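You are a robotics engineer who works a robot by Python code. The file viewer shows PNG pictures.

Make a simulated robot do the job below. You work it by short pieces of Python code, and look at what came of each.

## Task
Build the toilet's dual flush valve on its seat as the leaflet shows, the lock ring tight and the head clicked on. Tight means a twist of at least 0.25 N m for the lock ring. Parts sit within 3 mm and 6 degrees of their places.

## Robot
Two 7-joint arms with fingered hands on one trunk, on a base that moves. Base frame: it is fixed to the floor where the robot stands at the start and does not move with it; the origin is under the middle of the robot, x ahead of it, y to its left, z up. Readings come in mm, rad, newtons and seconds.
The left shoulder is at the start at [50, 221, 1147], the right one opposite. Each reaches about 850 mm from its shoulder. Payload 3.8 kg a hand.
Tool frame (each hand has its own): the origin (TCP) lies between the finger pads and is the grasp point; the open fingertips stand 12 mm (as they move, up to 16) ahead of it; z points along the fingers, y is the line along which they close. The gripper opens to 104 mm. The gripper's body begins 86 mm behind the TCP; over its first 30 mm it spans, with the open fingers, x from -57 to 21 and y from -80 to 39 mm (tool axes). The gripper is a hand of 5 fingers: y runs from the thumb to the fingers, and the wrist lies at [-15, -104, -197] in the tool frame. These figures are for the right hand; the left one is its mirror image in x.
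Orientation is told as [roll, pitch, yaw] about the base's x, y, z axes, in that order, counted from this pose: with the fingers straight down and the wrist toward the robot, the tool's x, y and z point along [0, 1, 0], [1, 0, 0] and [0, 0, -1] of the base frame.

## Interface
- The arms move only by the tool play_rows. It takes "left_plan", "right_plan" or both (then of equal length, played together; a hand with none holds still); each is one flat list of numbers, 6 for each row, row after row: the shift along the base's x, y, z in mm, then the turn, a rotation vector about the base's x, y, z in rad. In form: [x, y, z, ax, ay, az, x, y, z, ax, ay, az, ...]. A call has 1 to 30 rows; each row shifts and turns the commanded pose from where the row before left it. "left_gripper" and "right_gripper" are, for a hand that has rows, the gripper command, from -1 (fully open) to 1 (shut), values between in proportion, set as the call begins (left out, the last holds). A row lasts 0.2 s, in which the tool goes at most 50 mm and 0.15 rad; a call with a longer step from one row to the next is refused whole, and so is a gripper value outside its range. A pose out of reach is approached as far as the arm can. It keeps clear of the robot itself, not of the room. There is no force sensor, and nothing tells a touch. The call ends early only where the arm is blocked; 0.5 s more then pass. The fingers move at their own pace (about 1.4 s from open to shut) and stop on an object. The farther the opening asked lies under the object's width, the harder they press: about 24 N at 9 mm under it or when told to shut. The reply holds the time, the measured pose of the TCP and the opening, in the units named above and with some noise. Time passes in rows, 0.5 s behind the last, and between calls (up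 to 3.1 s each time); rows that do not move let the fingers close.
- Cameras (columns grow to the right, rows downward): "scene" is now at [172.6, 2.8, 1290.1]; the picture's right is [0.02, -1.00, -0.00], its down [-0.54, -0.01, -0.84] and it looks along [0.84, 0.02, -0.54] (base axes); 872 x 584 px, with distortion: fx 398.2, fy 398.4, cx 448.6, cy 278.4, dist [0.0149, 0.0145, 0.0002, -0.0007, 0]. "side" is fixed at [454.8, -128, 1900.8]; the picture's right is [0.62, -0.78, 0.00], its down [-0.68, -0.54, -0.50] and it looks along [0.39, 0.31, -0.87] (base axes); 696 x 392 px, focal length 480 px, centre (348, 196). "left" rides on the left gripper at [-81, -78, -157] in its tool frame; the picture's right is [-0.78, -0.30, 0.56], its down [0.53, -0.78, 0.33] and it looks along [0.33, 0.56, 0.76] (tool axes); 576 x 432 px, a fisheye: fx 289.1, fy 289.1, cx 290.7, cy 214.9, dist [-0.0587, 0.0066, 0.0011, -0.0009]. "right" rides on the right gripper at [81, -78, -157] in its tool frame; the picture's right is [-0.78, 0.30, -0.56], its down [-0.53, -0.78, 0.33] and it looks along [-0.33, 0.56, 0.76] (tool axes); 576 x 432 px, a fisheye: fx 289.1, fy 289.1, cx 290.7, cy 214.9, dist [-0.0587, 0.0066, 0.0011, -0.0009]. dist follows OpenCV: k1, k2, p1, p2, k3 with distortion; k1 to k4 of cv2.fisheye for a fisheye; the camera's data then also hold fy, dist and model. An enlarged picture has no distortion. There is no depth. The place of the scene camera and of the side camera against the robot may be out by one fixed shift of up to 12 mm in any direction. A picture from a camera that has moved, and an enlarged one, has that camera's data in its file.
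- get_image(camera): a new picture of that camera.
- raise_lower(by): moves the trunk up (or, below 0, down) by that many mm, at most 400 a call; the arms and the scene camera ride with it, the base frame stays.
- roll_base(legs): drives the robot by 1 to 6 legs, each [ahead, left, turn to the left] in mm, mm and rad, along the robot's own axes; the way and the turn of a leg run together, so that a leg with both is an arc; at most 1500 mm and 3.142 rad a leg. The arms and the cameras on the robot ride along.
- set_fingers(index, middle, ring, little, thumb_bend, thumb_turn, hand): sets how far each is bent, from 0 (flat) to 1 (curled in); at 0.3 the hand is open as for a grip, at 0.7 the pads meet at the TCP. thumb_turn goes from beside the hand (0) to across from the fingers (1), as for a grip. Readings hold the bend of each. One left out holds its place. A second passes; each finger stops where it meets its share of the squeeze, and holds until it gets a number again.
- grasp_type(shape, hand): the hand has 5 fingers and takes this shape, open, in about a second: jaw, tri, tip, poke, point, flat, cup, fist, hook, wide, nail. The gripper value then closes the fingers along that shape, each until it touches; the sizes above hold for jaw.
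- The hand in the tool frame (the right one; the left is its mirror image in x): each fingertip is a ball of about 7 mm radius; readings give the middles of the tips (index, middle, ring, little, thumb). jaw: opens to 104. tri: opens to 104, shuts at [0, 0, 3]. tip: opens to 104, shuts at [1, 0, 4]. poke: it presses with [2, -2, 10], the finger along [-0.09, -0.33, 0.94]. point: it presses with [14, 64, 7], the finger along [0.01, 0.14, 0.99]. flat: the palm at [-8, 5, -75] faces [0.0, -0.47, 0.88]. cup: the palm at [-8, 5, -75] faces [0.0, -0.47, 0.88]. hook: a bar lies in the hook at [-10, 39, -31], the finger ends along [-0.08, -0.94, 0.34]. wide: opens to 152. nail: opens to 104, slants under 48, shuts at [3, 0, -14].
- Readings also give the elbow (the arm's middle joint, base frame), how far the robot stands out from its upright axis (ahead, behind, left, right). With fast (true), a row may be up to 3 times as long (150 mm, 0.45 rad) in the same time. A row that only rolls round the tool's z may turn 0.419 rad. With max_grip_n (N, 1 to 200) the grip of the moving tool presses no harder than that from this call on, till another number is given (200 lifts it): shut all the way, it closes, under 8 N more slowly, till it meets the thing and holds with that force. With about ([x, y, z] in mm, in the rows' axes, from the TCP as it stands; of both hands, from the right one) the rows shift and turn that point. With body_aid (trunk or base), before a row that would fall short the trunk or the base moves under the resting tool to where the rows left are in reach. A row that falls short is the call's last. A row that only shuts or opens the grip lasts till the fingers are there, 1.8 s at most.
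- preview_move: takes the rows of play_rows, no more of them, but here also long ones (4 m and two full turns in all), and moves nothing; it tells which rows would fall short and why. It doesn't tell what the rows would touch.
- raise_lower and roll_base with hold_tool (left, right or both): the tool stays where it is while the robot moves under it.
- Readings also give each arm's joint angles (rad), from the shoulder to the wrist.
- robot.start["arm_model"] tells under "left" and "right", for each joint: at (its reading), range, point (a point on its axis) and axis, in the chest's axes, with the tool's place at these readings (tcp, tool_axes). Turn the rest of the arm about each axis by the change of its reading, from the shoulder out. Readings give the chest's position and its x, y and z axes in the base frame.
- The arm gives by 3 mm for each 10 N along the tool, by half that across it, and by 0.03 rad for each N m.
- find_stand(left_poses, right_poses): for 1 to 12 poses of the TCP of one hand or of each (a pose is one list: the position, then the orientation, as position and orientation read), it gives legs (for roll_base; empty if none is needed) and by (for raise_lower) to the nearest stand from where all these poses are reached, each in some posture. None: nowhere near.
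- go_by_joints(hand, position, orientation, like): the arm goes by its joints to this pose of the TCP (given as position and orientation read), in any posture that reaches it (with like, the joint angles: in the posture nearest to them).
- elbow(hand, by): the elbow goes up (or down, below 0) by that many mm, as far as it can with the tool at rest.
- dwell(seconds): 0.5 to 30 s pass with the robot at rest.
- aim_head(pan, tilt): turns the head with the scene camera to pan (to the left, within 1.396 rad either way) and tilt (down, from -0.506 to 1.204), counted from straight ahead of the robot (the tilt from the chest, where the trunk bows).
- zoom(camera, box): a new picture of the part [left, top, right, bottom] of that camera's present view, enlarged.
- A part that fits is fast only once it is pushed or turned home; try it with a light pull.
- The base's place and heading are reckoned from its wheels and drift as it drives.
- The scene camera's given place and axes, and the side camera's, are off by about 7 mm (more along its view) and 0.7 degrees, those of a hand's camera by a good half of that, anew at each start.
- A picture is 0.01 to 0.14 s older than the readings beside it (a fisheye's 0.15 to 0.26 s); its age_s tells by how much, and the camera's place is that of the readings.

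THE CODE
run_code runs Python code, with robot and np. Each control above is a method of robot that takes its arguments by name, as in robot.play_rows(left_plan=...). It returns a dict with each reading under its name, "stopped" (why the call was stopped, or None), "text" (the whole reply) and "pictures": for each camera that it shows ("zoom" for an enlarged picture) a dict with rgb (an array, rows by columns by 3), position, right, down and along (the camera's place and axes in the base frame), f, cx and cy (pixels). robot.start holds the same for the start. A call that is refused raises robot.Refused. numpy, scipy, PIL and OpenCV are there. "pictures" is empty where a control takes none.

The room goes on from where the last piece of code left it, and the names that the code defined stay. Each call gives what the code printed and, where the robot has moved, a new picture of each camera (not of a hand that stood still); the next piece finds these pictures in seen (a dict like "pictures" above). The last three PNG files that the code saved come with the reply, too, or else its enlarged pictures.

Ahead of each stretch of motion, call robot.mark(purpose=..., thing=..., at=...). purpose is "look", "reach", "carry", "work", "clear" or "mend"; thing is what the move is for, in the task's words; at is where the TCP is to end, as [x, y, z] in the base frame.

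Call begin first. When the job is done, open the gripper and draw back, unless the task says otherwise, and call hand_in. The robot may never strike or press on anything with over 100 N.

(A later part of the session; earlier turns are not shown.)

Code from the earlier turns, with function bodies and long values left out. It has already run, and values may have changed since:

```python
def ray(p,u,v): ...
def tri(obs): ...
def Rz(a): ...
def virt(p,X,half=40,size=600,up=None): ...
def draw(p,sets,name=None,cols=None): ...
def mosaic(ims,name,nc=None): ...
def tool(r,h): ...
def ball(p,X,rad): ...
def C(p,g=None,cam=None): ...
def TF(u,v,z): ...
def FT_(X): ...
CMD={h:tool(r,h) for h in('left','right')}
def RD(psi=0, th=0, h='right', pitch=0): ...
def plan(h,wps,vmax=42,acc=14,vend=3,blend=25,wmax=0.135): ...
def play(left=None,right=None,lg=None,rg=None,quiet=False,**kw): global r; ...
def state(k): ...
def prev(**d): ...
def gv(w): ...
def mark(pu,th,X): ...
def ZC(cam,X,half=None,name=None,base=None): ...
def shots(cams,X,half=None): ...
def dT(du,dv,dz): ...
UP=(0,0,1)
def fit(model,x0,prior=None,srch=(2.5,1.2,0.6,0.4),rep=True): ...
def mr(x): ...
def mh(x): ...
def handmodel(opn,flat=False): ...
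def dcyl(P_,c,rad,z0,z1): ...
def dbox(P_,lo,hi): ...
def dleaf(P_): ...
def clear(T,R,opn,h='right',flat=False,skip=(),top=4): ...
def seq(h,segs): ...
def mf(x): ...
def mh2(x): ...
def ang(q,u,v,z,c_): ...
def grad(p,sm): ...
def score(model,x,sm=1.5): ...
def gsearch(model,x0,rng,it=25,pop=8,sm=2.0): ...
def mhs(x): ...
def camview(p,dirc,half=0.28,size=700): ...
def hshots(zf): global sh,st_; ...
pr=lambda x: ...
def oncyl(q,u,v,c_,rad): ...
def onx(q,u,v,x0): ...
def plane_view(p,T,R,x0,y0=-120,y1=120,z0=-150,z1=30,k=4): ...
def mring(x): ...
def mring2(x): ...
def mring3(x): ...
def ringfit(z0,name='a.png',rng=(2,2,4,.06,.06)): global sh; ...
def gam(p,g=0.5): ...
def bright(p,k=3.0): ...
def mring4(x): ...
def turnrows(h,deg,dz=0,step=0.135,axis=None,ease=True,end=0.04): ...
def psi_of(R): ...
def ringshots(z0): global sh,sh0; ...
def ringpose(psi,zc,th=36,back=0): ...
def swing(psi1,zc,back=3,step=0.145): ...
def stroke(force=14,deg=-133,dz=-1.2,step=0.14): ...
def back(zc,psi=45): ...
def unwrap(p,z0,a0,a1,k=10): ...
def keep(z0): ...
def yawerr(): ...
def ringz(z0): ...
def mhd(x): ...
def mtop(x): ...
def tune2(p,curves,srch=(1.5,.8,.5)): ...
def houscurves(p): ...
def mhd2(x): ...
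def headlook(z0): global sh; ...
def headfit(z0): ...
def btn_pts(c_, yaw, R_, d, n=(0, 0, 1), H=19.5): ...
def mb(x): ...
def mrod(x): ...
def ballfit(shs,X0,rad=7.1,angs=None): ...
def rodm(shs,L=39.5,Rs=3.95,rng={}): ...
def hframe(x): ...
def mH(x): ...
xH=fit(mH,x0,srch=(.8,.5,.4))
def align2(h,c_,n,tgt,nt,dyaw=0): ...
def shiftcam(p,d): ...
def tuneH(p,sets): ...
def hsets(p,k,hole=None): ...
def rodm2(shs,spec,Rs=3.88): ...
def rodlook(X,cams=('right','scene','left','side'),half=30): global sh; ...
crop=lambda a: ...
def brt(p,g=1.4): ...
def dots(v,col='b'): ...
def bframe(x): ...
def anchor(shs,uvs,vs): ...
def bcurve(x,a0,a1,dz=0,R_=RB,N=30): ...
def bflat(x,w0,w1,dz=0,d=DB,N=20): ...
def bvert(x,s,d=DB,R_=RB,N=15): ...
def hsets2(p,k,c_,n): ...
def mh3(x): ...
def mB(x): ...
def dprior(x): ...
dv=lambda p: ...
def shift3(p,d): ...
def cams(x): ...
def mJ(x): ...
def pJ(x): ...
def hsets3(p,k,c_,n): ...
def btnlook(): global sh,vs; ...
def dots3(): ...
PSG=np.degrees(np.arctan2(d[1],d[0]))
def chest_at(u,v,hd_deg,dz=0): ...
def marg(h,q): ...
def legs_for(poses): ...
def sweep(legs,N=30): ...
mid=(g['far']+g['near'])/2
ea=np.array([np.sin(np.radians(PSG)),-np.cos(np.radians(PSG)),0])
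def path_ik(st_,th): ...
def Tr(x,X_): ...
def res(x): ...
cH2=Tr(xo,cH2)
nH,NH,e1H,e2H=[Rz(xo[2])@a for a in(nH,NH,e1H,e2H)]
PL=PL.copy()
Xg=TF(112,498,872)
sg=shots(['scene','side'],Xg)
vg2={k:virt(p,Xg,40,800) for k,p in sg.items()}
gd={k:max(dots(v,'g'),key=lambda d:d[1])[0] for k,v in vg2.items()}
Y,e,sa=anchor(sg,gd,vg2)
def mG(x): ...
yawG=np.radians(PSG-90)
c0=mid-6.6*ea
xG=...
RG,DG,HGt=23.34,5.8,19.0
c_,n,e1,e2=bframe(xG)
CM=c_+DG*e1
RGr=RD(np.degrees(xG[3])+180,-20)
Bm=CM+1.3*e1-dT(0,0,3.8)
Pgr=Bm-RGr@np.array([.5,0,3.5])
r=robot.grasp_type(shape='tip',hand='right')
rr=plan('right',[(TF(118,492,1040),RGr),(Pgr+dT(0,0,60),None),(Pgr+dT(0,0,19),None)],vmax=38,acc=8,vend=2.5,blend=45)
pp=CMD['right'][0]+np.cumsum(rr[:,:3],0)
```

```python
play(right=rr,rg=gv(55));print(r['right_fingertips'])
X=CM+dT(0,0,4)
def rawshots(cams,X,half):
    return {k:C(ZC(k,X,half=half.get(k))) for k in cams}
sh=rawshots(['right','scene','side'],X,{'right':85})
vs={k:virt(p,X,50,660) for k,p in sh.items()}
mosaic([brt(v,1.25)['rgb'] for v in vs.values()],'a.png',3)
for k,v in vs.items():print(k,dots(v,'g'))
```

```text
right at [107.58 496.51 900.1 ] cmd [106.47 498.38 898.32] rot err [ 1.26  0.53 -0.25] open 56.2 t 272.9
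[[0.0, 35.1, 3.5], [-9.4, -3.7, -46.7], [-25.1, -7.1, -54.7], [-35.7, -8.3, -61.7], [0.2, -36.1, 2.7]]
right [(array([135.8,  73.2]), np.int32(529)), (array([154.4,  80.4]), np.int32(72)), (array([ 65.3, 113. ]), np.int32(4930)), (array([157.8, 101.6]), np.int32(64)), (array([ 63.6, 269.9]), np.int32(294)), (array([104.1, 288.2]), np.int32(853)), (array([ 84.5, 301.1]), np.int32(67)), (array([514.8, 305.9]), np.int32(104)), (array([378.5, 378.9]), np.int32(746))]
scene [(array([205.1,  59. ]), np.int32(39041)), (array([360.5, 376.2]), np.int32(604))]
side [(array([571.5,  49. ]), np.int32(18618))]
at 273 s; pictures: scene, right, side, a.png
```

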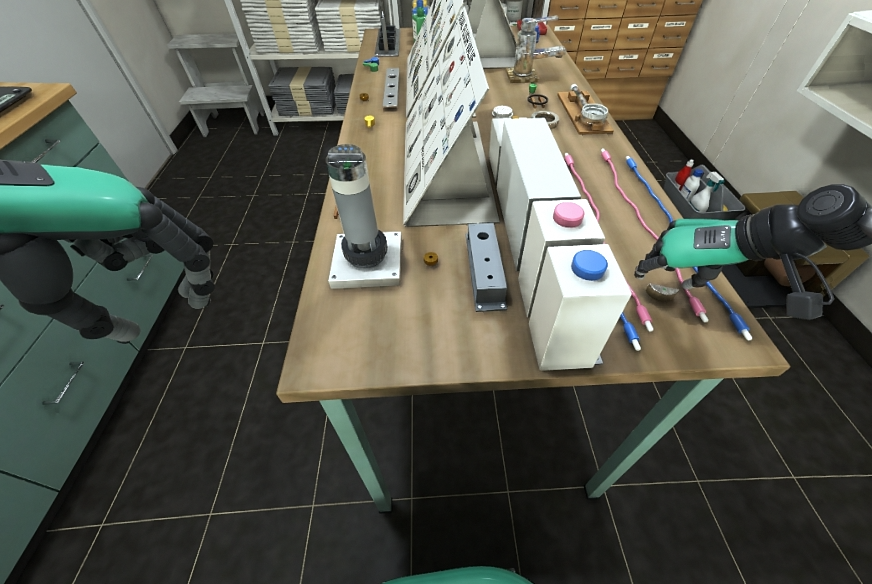

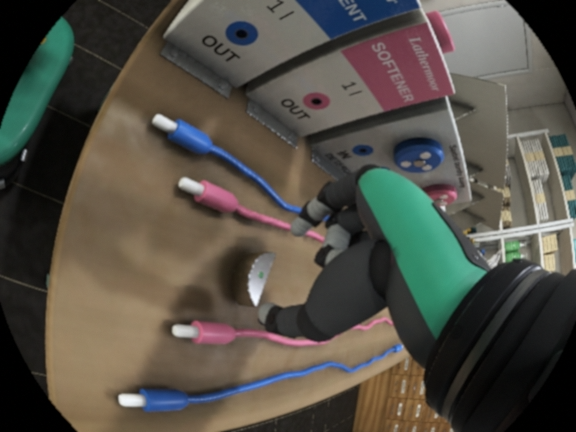

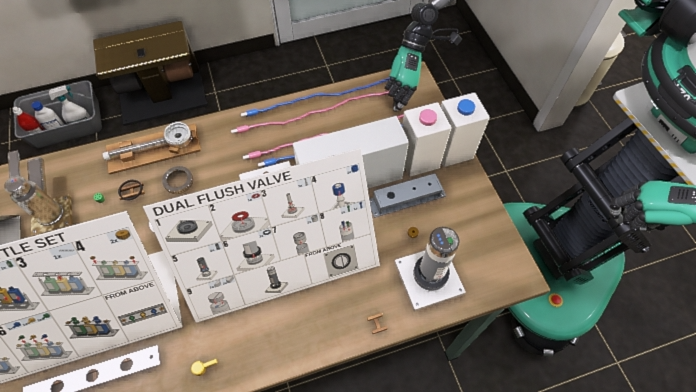

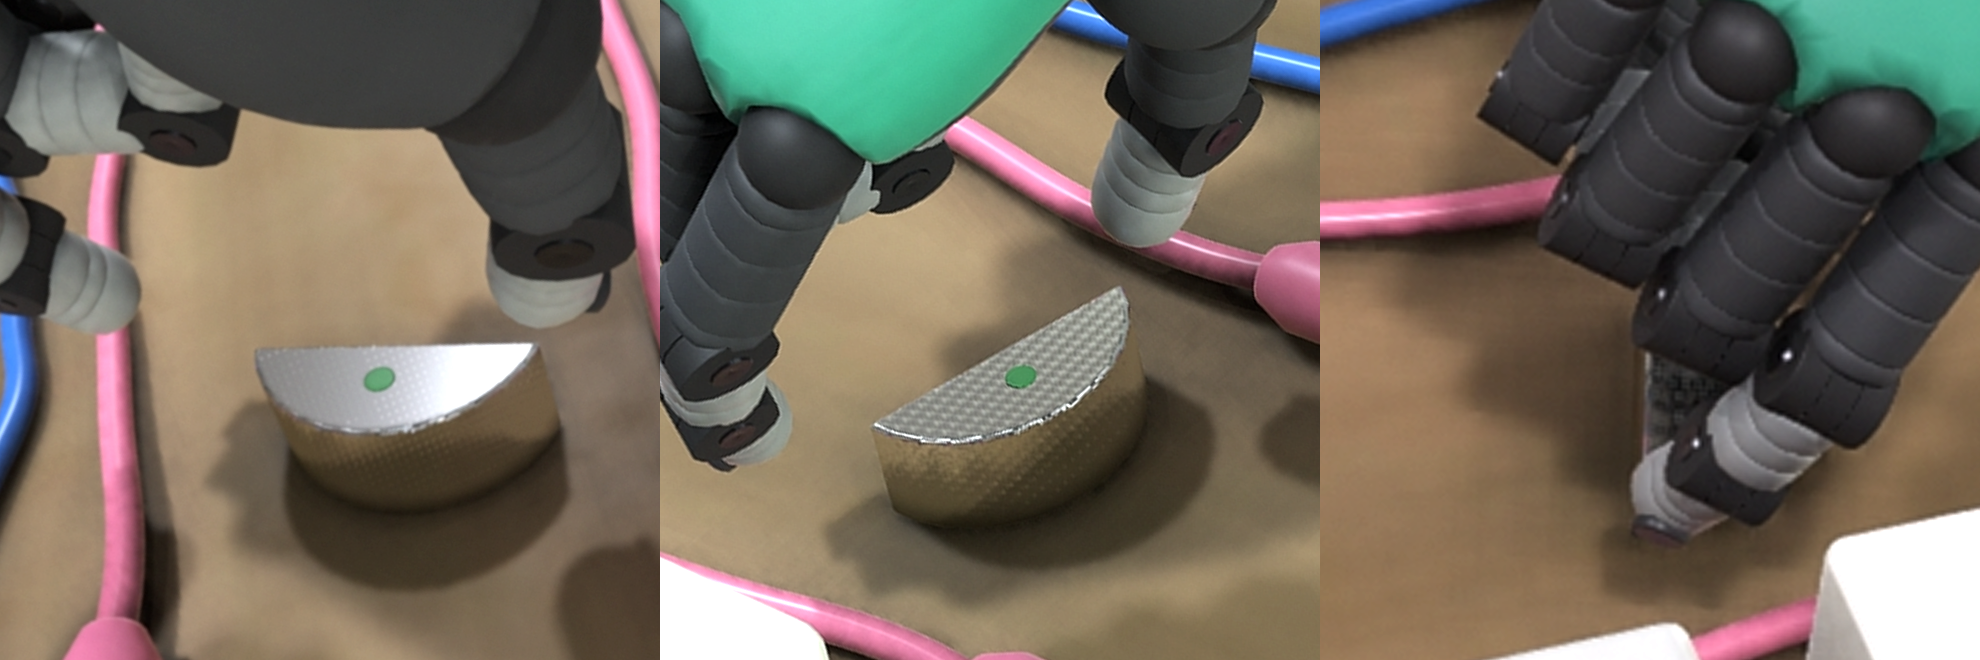

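```python
cG,nG,e1G,e2G=bframe(xG);YD=cG+13.18*e1G+.45*nG
def anch(p,v,uv,Y):
    o,d=ray(v,*uv);off=(Y-o)-d*((Y-o)@d);return off
def shifted(p,off): q=dict(p);q['position']=np.array(p['position'],float)+off;return q
offs={'right':anch(sh['right'],vs['right'],(378.5,378.9),YD),'scene':anch(sh['scene'],vs['scene'],(360.5,376.2),YD),'side':np.array(sa['side']['position'])-np.array(sh['side']['position'])};print(offs)
SIDE_G=np.array(sa['side']['position'])
va={k:shifted(vs[k],offs[k]) for k in vs};sa2={k:shifted(sh[k],offs[k]) for k in sh}
inB=lambda Y:np.array([(Y-CM)@a for a in(e1G,e2G,nG)])
Bi,e=tri([(va['right'],97,290),(va['scene'],744-660,417),(va['side'],1674-1320,490)]);print('idx',inB(Bi),e)
Bt,e=tri([(va['right'],531,283),(va['scene'],1139-660,199)]);print('thb',inB(Bt),e)
T,R=tool(r,'right');print([inB(T+R@np.array(t)) for t in np.array(r['right_fingertips'])[[0,4]]])
cor=[CM+s*22.6*e2G for s in(1,-1)]
mosaic([draw(virt(p,X,50,660),[ball(p,Bi,7.1),ball(p,Bt,7.1),np.array(cor),bcurve(np.r_[xG[:6]],-75,75,0,RG)]) for p in sa2.values()],'a.png',3)
```

```text
{'right': array([-4.69, -6.34,  1.82]), 'scene': array([-0.09,  0.46,  0.52]), 'side': array([-0.21, -0.53, -0.53])}
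idx [  3.25 -42.82  16.95] [0.1, 0.3, 0.3]
thb [ 5.74 26.5  18.32] [0.5, 0.5]
[array([  2.52, -36.46,  17.11]), array([ 3.  , 34.74, 17.88])]
at 273 s; pictures: a.png
```

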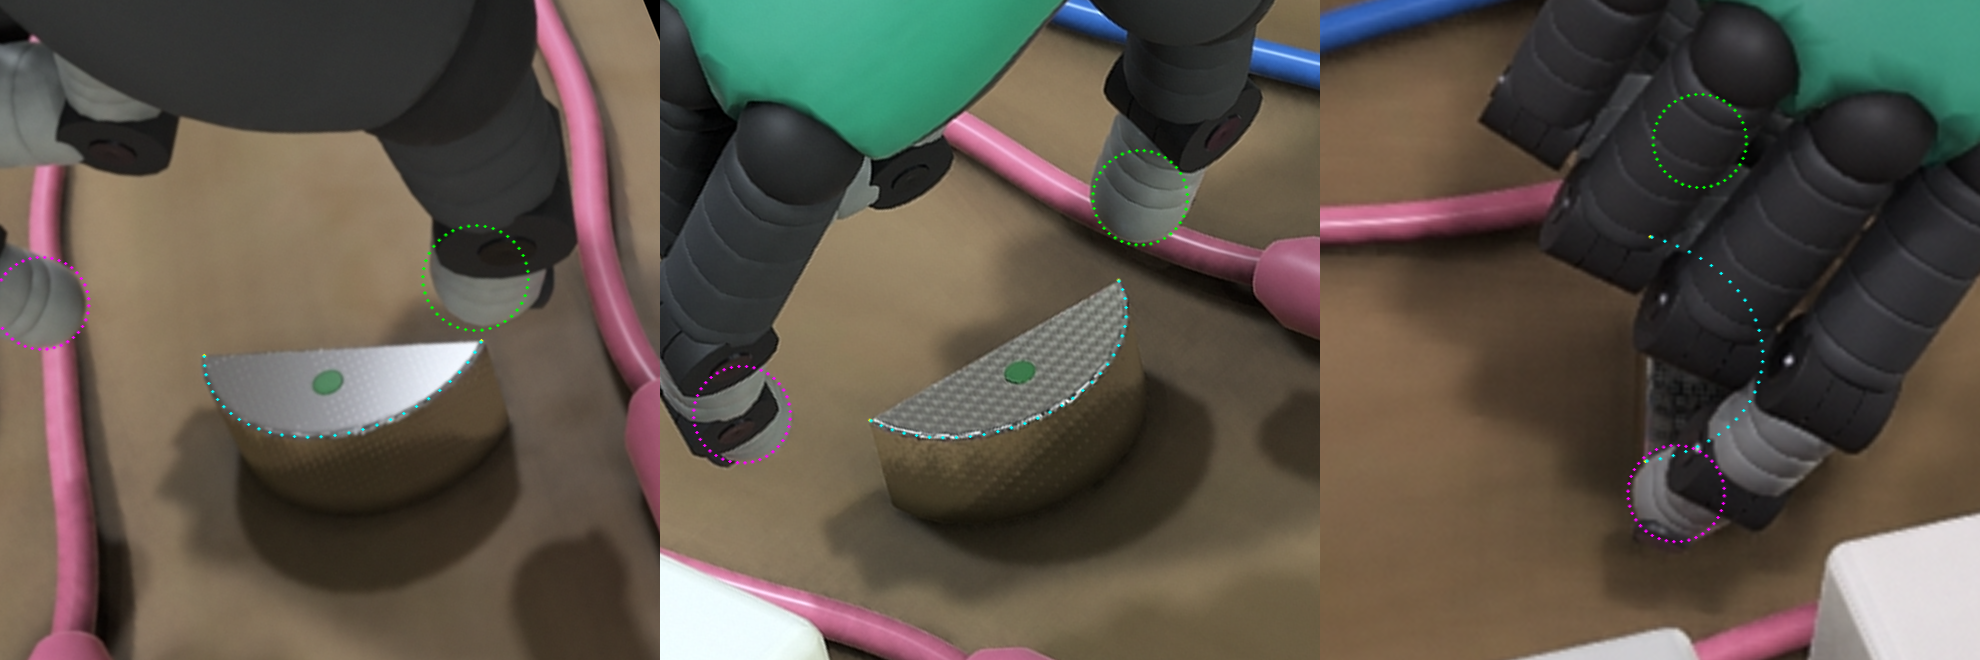

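```python
OFFR=offs['right'].copy()
Pa=CMD['right'][0]-2.8*e1G+7.5*e2G;Ra=Rz(0.02)@CMD['right'][1];Pb=Pa-dT(0,0,21.0)
mark('reach','green button',Pb)
rr=plan('right',[(Pa-dT(0,0,5),Ra),(Pb,None)],vmax=6,acc=3,vend=1.5,blend=3);print(len(rr))
play(right=rr);print(r['right_fingertips'])
X=CM-dT(0,0,3)
sh=rawshots(['right','scene','side'],X-OFFR*0,{'right':85})
vs={k:virt(shifted(p,offs[k]),X,42,660) for k,p in sh.items()}
mosaic([brt(v,1.25)['rgb'] for v in vs.values()],'a.png',3)
for k,v in vs.items():print(k,[d for d in dots(v,'g') if np.linalg.norm(d[0]-330)<120])
```

```text
7
right at [106.94 506.6  878.3 ] cmd [106.46 506.38 877.31] rot err [ 2.81 -1.05  1.75] open 56.2 t 274.7
[[0.0, 35.1, 3.5], [-9.4, -3.7, -46.7], [-25.1, -7.1, -54.7], [-35.7, -8.3, -61.7], [0.2, -36.1, 2.7]]
right [(array([309.5, 358.1]), np.int32(998))]
scene [(array([355.3, 340.1]), np.int32(807))]
side []
at 275 s; pictures: scene, right, side, a.png
```

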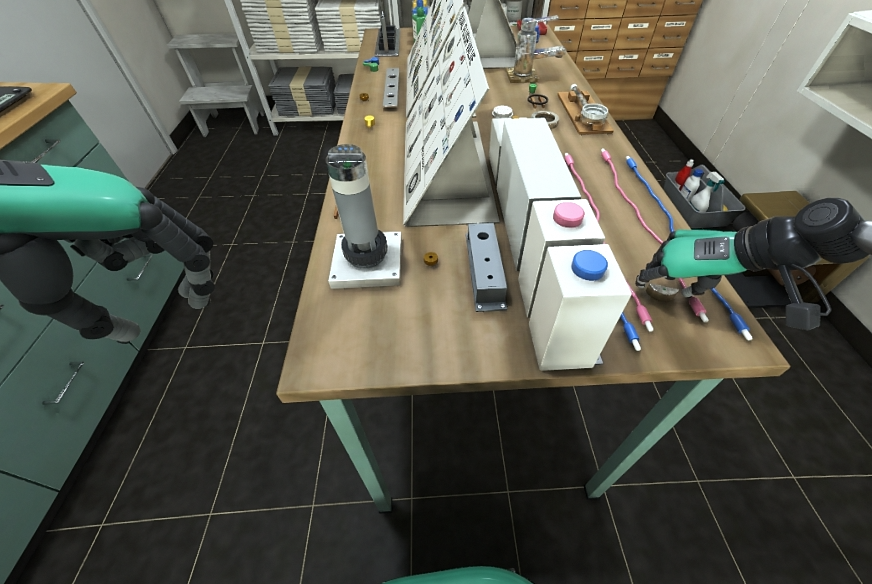

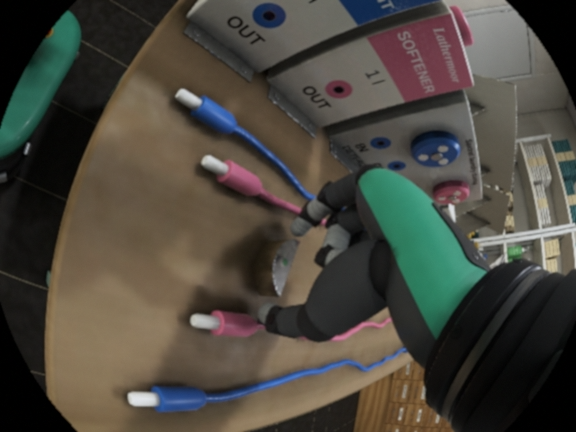

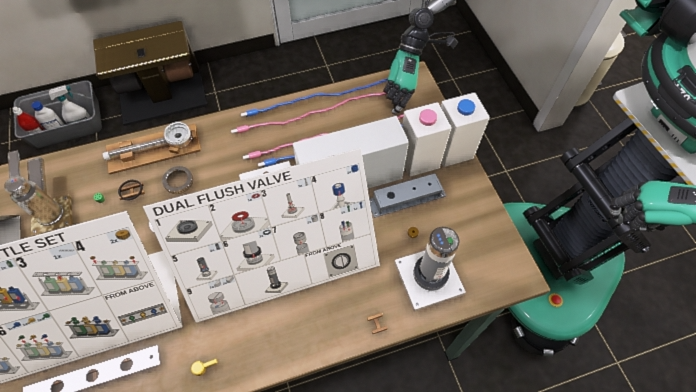

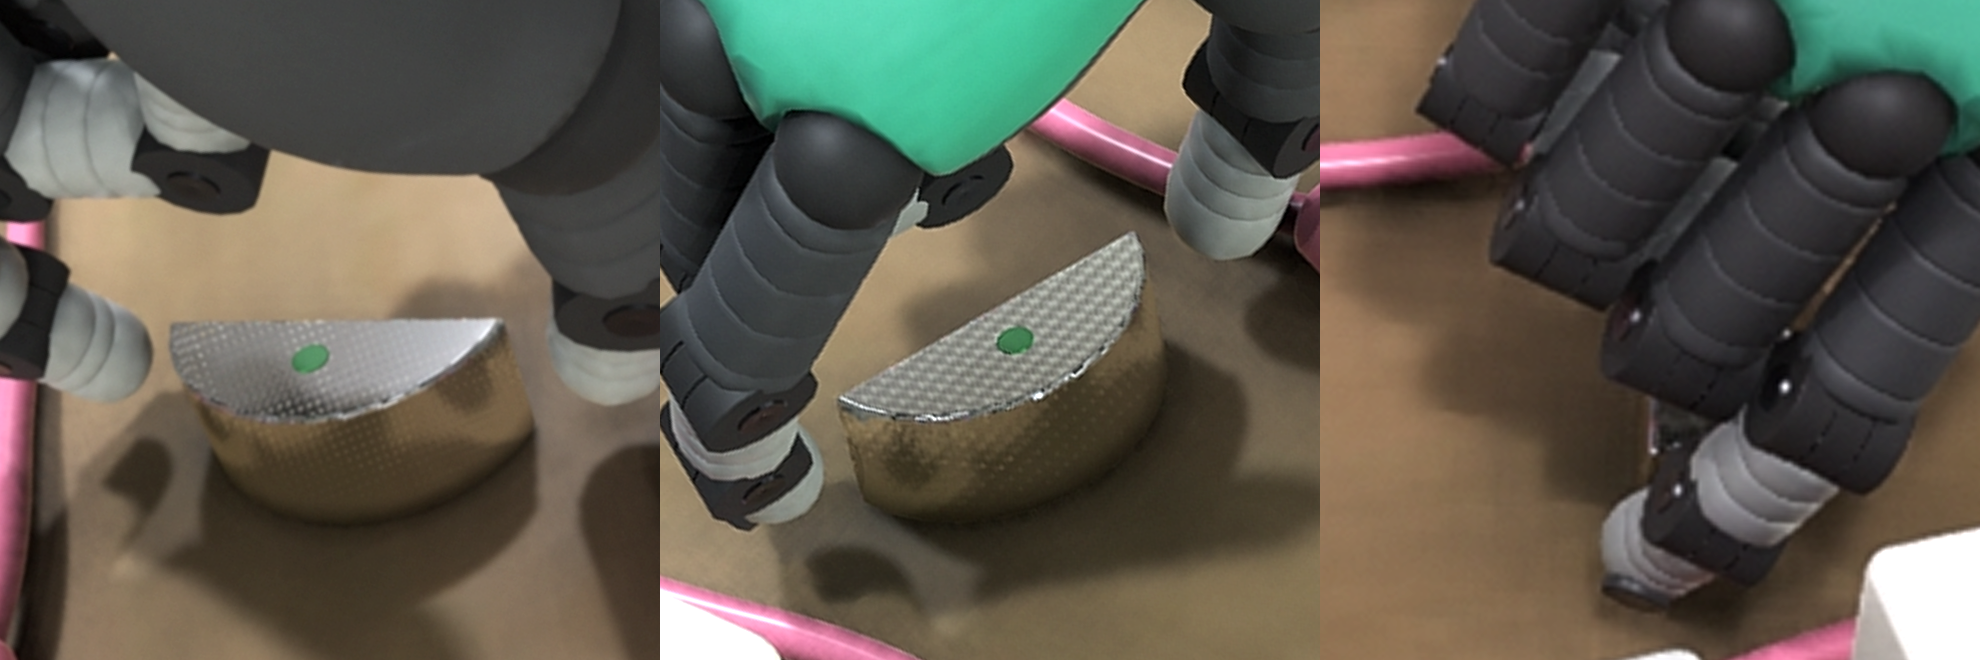

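```python
o2={'right':anch(0,vs['right'],(309.5,358.1),YD),'scene':anch(0,vs['scene'],(355.3,340.1),YD),'side':np.zeros(3)};print(o2)
va={k:shifted(vs[k],o2[k]) for k in vs};sa2={k:shifted(sh[k],offs[k]+o2[k]) for k in sh}
Bi,e=tri([(va['right'],100,350),(va['scene'],769-660,470),(va['side'],1656-1320,547)]);print('idx',inB(Bi),e)
Bt,e=tri([(va['right'],606,348),(va['scene'],1222-660,204)]);print('thb',inB(Bt),e)
ims=[]
for B_ in(Bi,Bt):
    ims+=[draw(brt(virt(p,B_,15,480),1.3),[ball(p,B_,7.0),np.array(cor),bflat(np.r_[xG[:6]],-22.6,22.6,0,DG,60),bcurve(np.r_[xG[:6]],-75,75,0,RG,80)]) for p in sa2.values()]
mosaic(ims,'a.png',3)
```

```text
{'right': array([-0.74, -0.02,  0.85]), 'scene': array([0.01, 0.01, 0.01]), 'side': array([0., 0., 0.])}
idx [  1.48 -34.68  -3.88] [0.2, 0.4, 0.3]
thb [ 1.16 35.27 -3.3 ] [0.4, 0.4]
at 275 s; pictures: a.png
```

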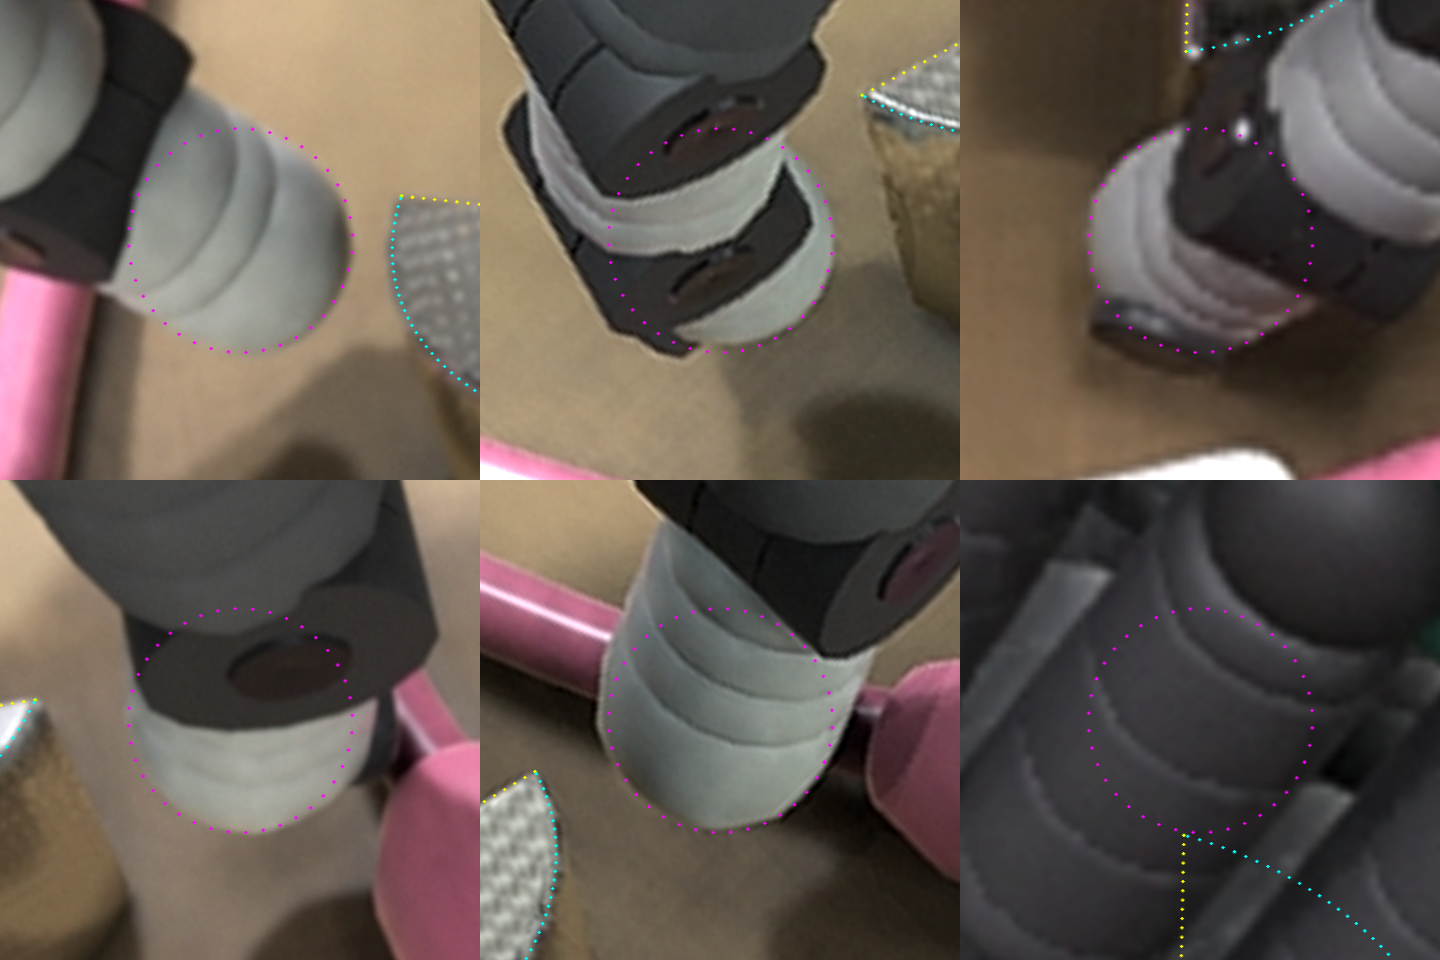

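```python
play(right=np.zeros((1,6)),rg=1,max_grip_n=5);print(r['right_fingertips'])
def glook(X,cams=('right','scene','side')):
    global sh,vs
    sh={k:shifted(p,offs[k]+o2[k]) for k,p in rawshots(list(cams),X,{'right':85}).items()}
    vs={k:virt(p,X,42,660) for k,p in sh.items()}
    mosaic([brt(v,1.25)['rgb'] for v in vs.values()],'a.png',3)
    for k,v in vs.items():print(k,[d for d in dots(v,'g') if np.linalg.norm(d[0]-330)<120])
glook(X)
```

```text
right at [106.99 506.52 878.2 ] cmd [106.46 506.38 877.31] rot err [ 2.81 -1.05  1.75] open 40.2 t 276.0
[[-0.4, 27.3, 3.4], [-7.8, -3.0, -50.9], [-24.7, -7.3, -57.8], [-36.3, -7.3, -65.1], [-0.6, -29.6, 3.6]]
right [(array([309.3, 347.9]), np.int32(989))]
scene [(array([363.4, 330.2]), np.int32(792))]
side []
at 276 s; pictures: scene, right, side, a.png
```

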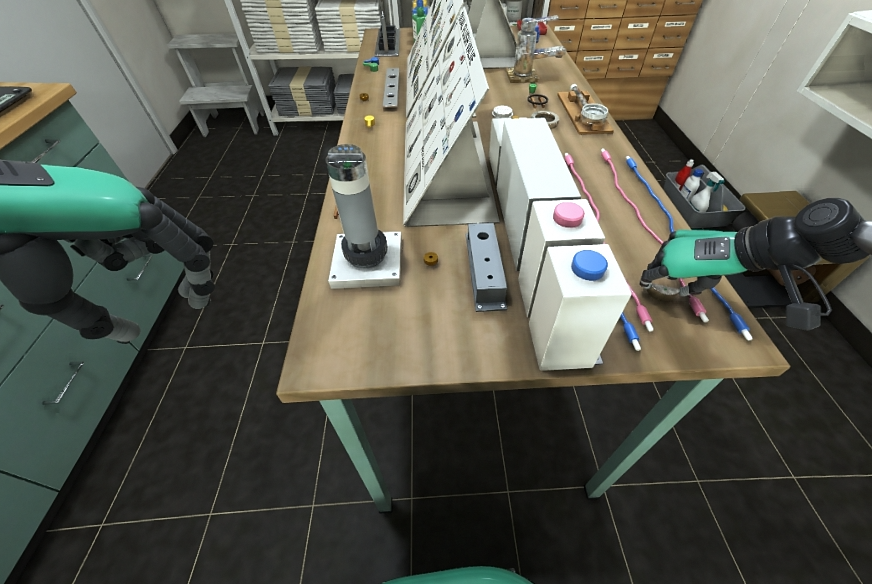

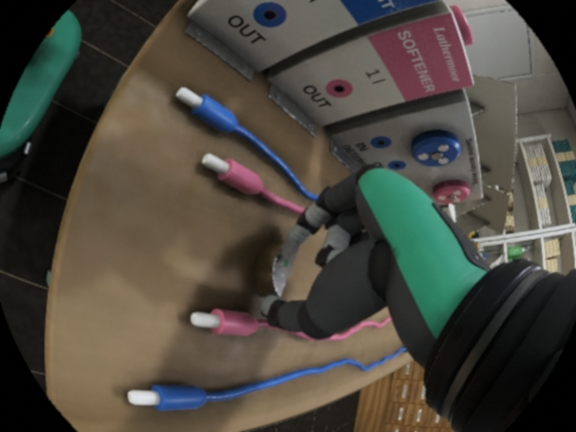

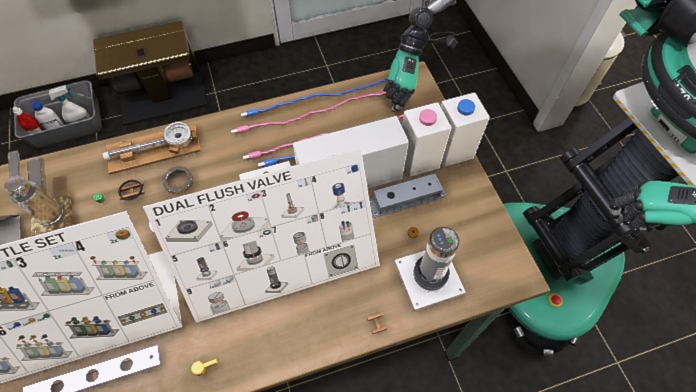

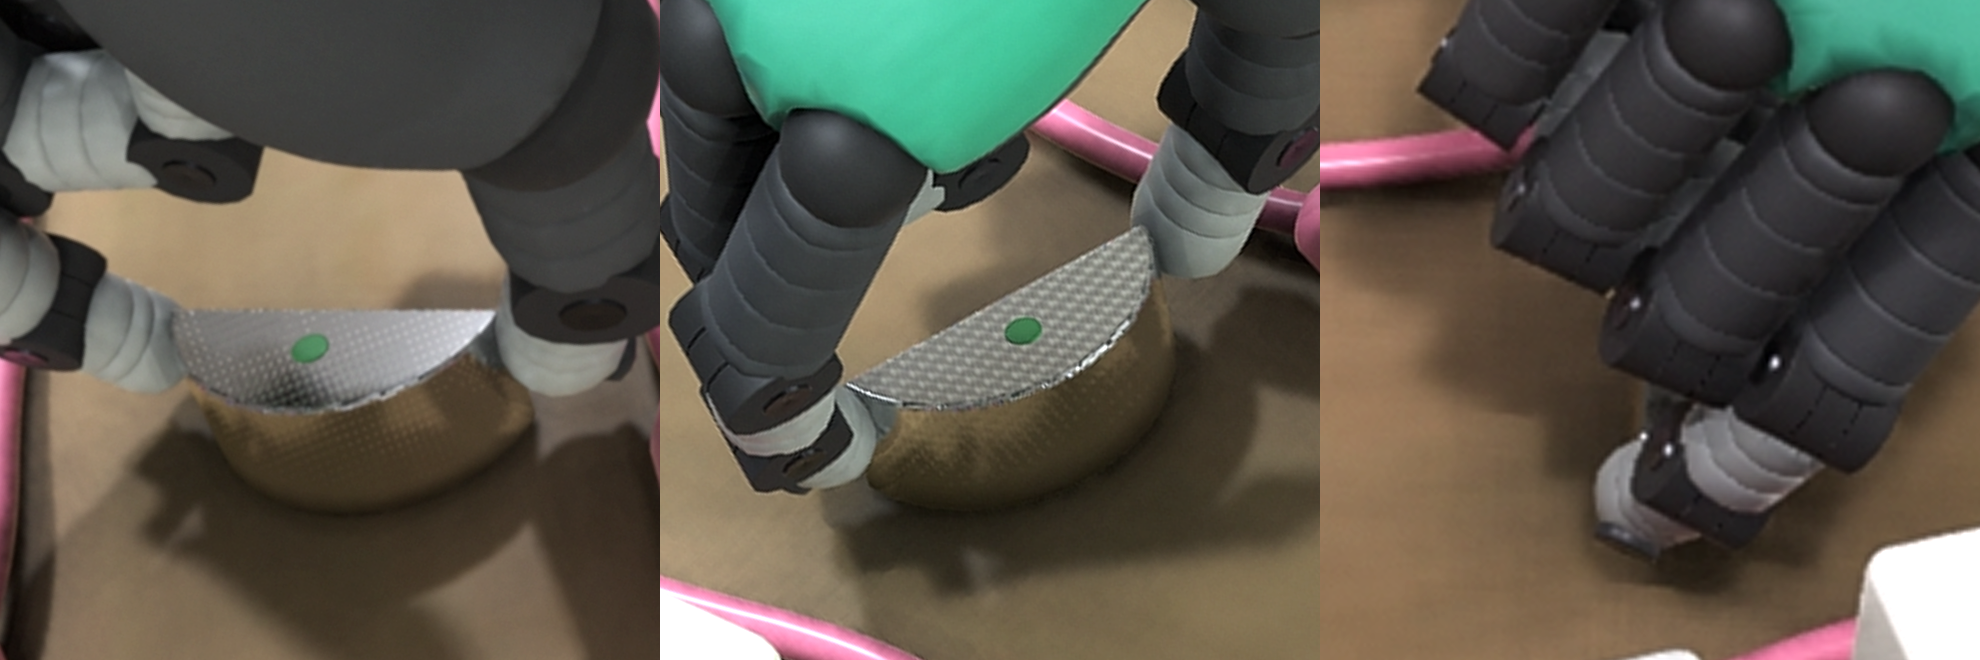

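```python
zr=lambda:np.asarray(robot.zoom(camera='right',box=[240,220,330,320])['pictures']['zoom']['rgb'])
z0=zr()
Pl=CMD['right'][0]+dT(0,0,15);mark('carry','green button',Pl)
play(right=plan('right',[(Pl,None)],vmax=6,acc=3,vend=3));print(r['right_fingertips'])
z1=zr();glook(X+dT(0,0,15))
mosaic([z0,z1],'b.png',2)
print([[d for d in dots({'rgb':z},'g') if d[1]<4000] for z in(z0,z1)])
```

```text
right at [108.26 506.37 893.4 ] cmd [106.46 506.38 892.31] rot err [ 2.81 -1.05  1.75] open 40.3 t 277.2
[[-0.4, 27.3, 3.4], [-8.9, -2.1, -57.2], [-25.3, -5.6, -63.9], [-36.6, -5.9, -68.6], [0.5, -29.0, 3.2]]
right [(array([299. , 332.8]), np.int32(994))]
scene [(array([357.9, 336.8]), np.int32(792))]
side []
[[(array([294. , 237.5]), np.int32(815))], [(array([294.6, 235.1]), np.int32(818))]]
at 277 s; pictures: scene, right, side, a.png, b.png
```

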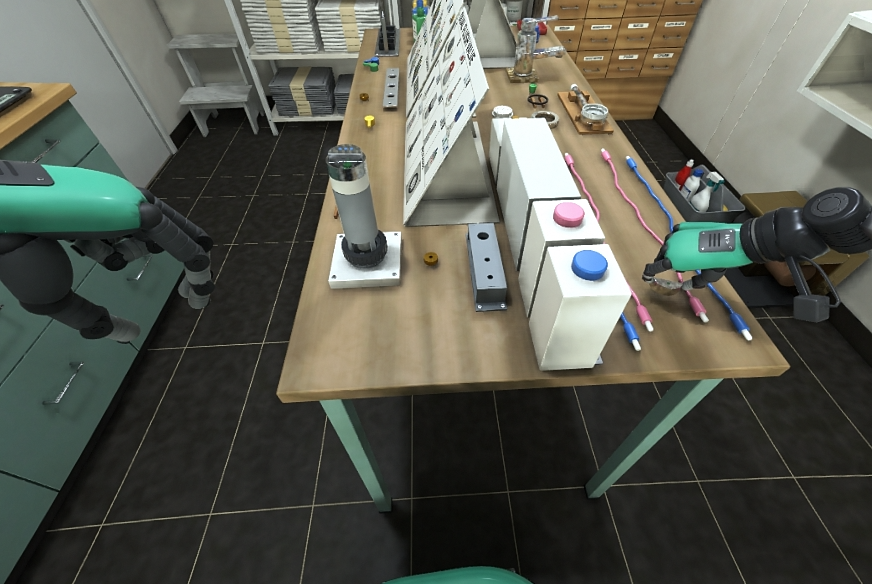

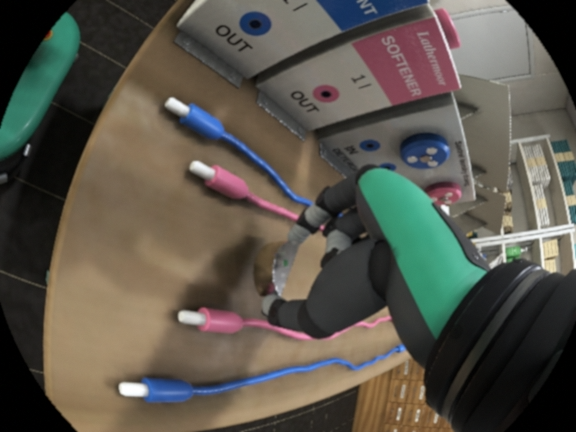

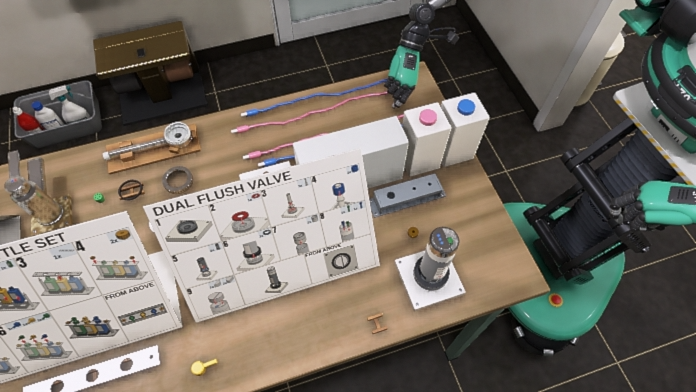

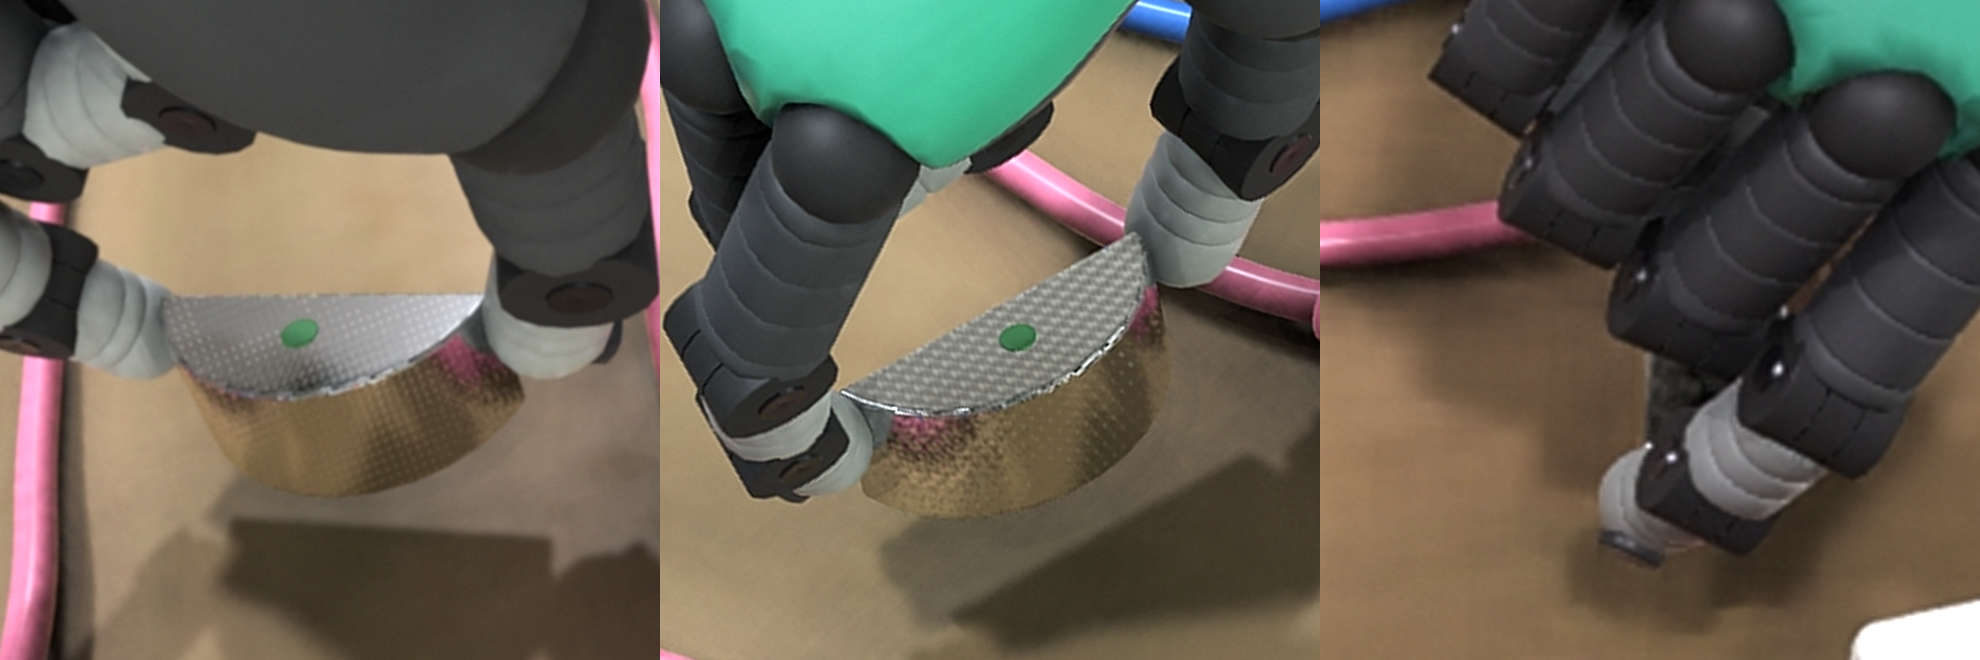

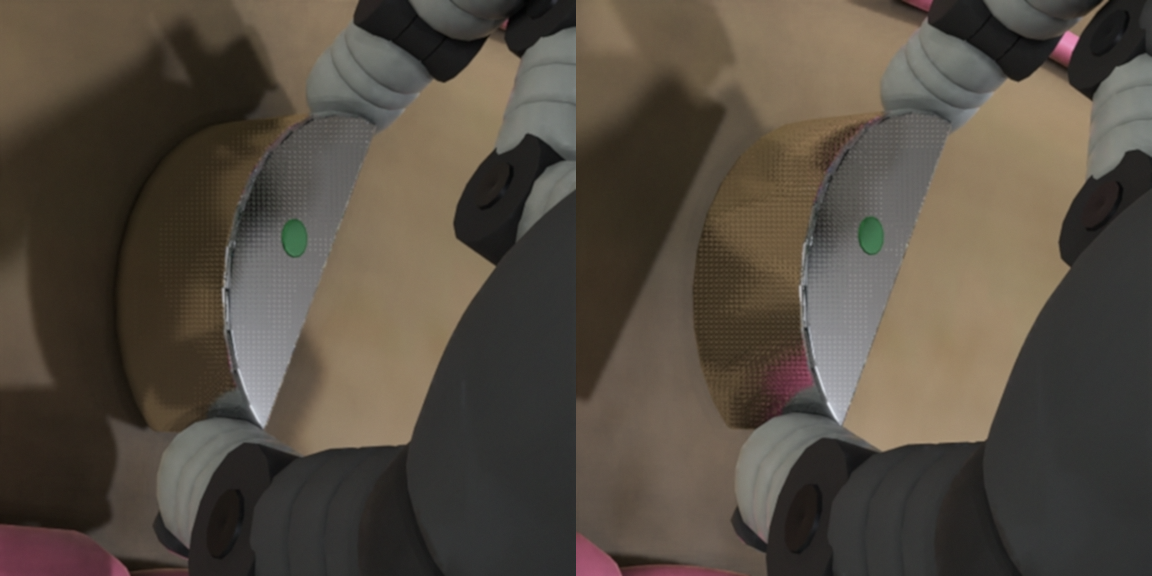

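```python
o,d=ray(vs['scene'],357.9,336.8);Yn=o+d*(YD[2]+15-o[2])/d[2];print('dot moved',Rz(-PL[3])@(Yn-YD))
cnow=cG+(Yn-YD)
off=OFFR+o2['right']+np.array([0,0,1.2])+dT(1.,0,0)
def align3(h,c_,n,tgt,nt,dyaw):
    P_,R_=align2(h,c_-off,n,tgt-off,nt,dyaw);return P_,R_
P1,R1=align3('right',cnow,nG,cH2+(19+13)*nH+dT(.8,0,0),nH,xH[5]-xG[3]);print(FT_(P1),psi_of(R1))
rr=plan('right',[(CMD['right'][0]+dT(0,-5,120),None),(TF(95,440,1105),None),(P1+dT(8,90,22),R1),(P1+dT(0,0,22),None),(P1,None)],vmax=36,acc=5,vend=2.5,blend=45)
print(len(rr));prev(right=rr)
pp=CMD['right'][0]+np.cumsum(rr[:,:3],0);print(np.round([FT_(p) for p in pp]).tolist())
```

```text
dot moved [ 0.05  0.52 15.  ]
[   8.12    7.5  1103.73] -177.65702006885925
27
every row is in reach
right fingertips at the last pose, as now bent (base frame): [[817.0, -47.0, 1101.0], [843.0, -27.0, 1161.0], [833.0, -17.0, 1173.0], [824.0, -12.0, 1182.0], [845.0, 2.0, 1101.0]]
[[106.0, 506.0, 896.0], [106.0, 506.0, 904.0], [106.0, 505.0, 917.0], [106.0, 505.0, 935.0], [106.0, 504.0, 958.0], [106.0, 502.0, 985.0], [105.0, 494.0, 1015.0], [102.0, 479.0, 1045.0], [99.0, 460.0, 1074.0], [94.0, 437.0, 1095.0], [88.0, 408.0, 1106.0], [80.0, 374.0, 1109.0], [72.0, 341.0, 1111.0], [64.0, 307.0, 1113.0], [56.0, 273.0, 1115.0], [49.0, 239.0, 1117.0], [41.0, 205.0, 1119.0], [33.0, 171.0, 1121.0], [25.0, 137.0, 1123.0], [19.0, 103.0, 1125.0], [14.0, 72.0, 1126.0], [12.0, 46.0, 1126.0], [10.0, 24.0, 1126.0], [8.0, 10.0, 1123.0], [8.0, 7.0, 1113.0], [8.0, 7.0, 1106.0], [8.0, 7.0, 1104.0]]
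at 277 s; pictures: scene, side
```

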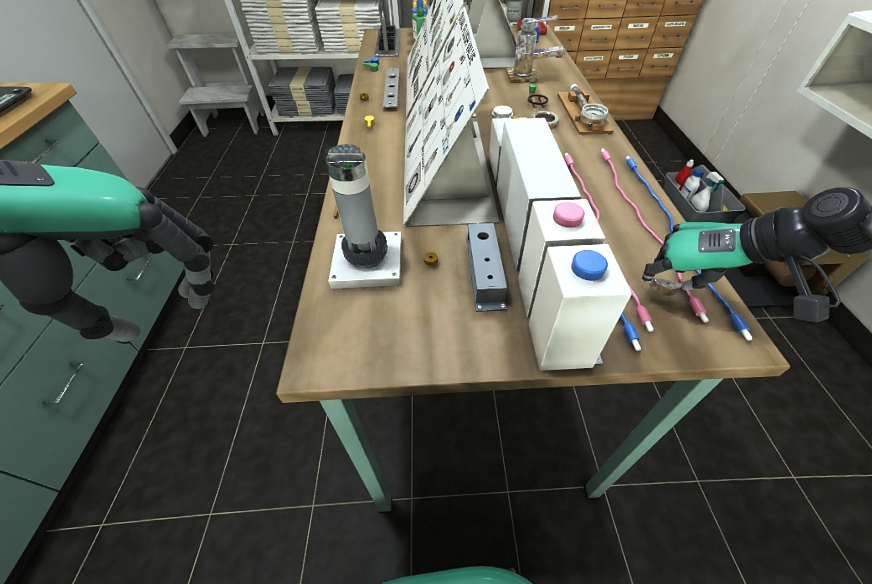

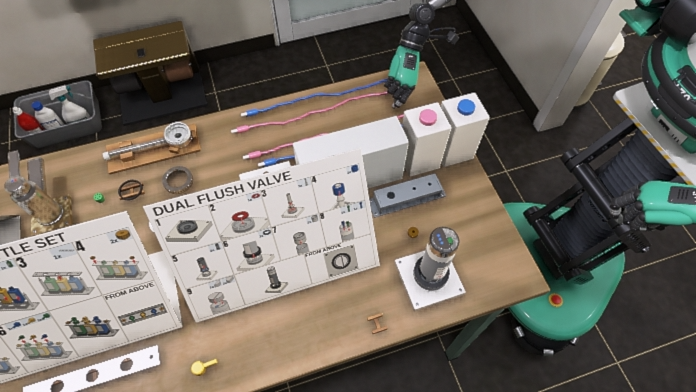

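```python
mark('carry','green button',P1)
play(right=rr);print(r['right_fingertips'])
z2=zr();mosaic([z1,z2],'b.png',2);print([[d for d in dots({'rgb':z},'g') if d[1]<4000] for z in(z1,z2)])
X=cH2+14*nH
def vlook(X):
    global sh,vs
    sh=shots(['scene','side'],X);sh['right']=shifted(C(ZC('right',X-OFFR,half=85)),OFFR+o2['right'])
    pl=C(ZC('left',X-OFFR,half=30));sh['left']=shifted(pl,OFFR)
    vs={k:virt(p,X,45,800) for k,p in sh.items()}
    mosaic([brt(v,1.15)['rgb'] for v in vs.values()],'a.png',2)
    for k,v in vs.items():print(k,'g',[d for d in dots(v,'g') if np.linalg.norm(d[0]-400)<250 and d[1]<3000],'b',dots(v))
vlook(X)
```

```text
right at [   8.85    6.74 1104.8 ] cmd [   8.12    7.5  1103.73] rot err [ 4.38 -0.93  4.5 ] open 40.2 t 282.8
[[-0.4, 27.3, 3.4], [-8.9, -2.1, -57.2], [-25.7, -5.1, -64.1], [-36.6, -5.9, -68.6], [0.5, -29.0, 3.2]]
[[(array([294.6, 235.1]), np.int32(818))], [(array([296. , 235.3]), np.int32(794)), (array([110. , 349.8]), np.int32(381))]]
FL [-0.32 -0.56] FR [ 0.07 -0.42] BL [-0.21 -0.32] BR [ 0.19 -0.18] 
scene loc 4 [-0.6  -0.69  1.02] [-0.86  1.01 -0.23] cost 1.2
FL [-0.18 -0.31] FR [-0.21 -0.31] BL [-0.14 -0.1 ] 
side loc 3 [ 0.04 -0.12  0.07] [ 0.12  0.02 -0.08] cost 1.2
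scene g [(array([349.7, 319.8]), np.int32(930))] b [(array([84.5,  9.1]), np.int32(246)), (array([515.4, 290.6]), np.int32(77)), (array([ 97. , 308.2]), np.int32(263)), (array([132.3, 325.4]), np.int32(209)), (array([523.9, 325.8]), np.int32(64)), (array([153.7, 338.9]), np.int32(256)), (array([374.8, 369.4]), np.int32(919)), (array([418.2, 451.7]), np.int32(1076)), (array([599.5, 424.3]), np.int32(338)), (array([625.2, 512.1]), np.int32(299)), (array([419.2, 557.9]), np.int32(3750)), (array([488.1, 653.1]), np.int32(671)), (array([670.2, 673.6]), np.int32(762)), (array([503.4, 709.4]), np.int32(969)), (array([638.5, 708. ]), np.int32(423)), (array([516.7, 755.3]), np.int32(236))]
side g [] b [(array([283.3, 390.6]), np.int32(1348)), (array([315. , 448.6]), np.int32(1327)), (array([346.5, 507.3]), np.int32(1383))]
right g [(array([297. , 368.6]), np.int32(1259)), (array([499.8, 530.7]), np.int32(374))] b [(array([494.5, 457.9]), np.int32(3793)), (array([345.7, 436.8]), np.int32(83))]
left g [(array([371.8, 250.8]), np.int32(658))] b [(array([155.4,  97.6]), np.int32(301)), (array([342. , 110.2]), np.int32(810)), (array([375.4, 144.9]), np.int32(649)), (array([367., 189.]), np.int32(94)), (array([390.8, 201.1]), np.int32(208)), (array([292.4, 286.6]), np.int32(8146)), (array([379.4, 266.4]), np.int32(64)), (array([420.1, 357.3]), np.int32(2909)), (array([344.6, 304.4]), np.int32(75)), (array([524.7, 512.4]), np.int32(178)), (array([616.1, 654.2]), np.int32(62))]
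at 283 s; pictures: scene, right, side, b.png, a.png
```

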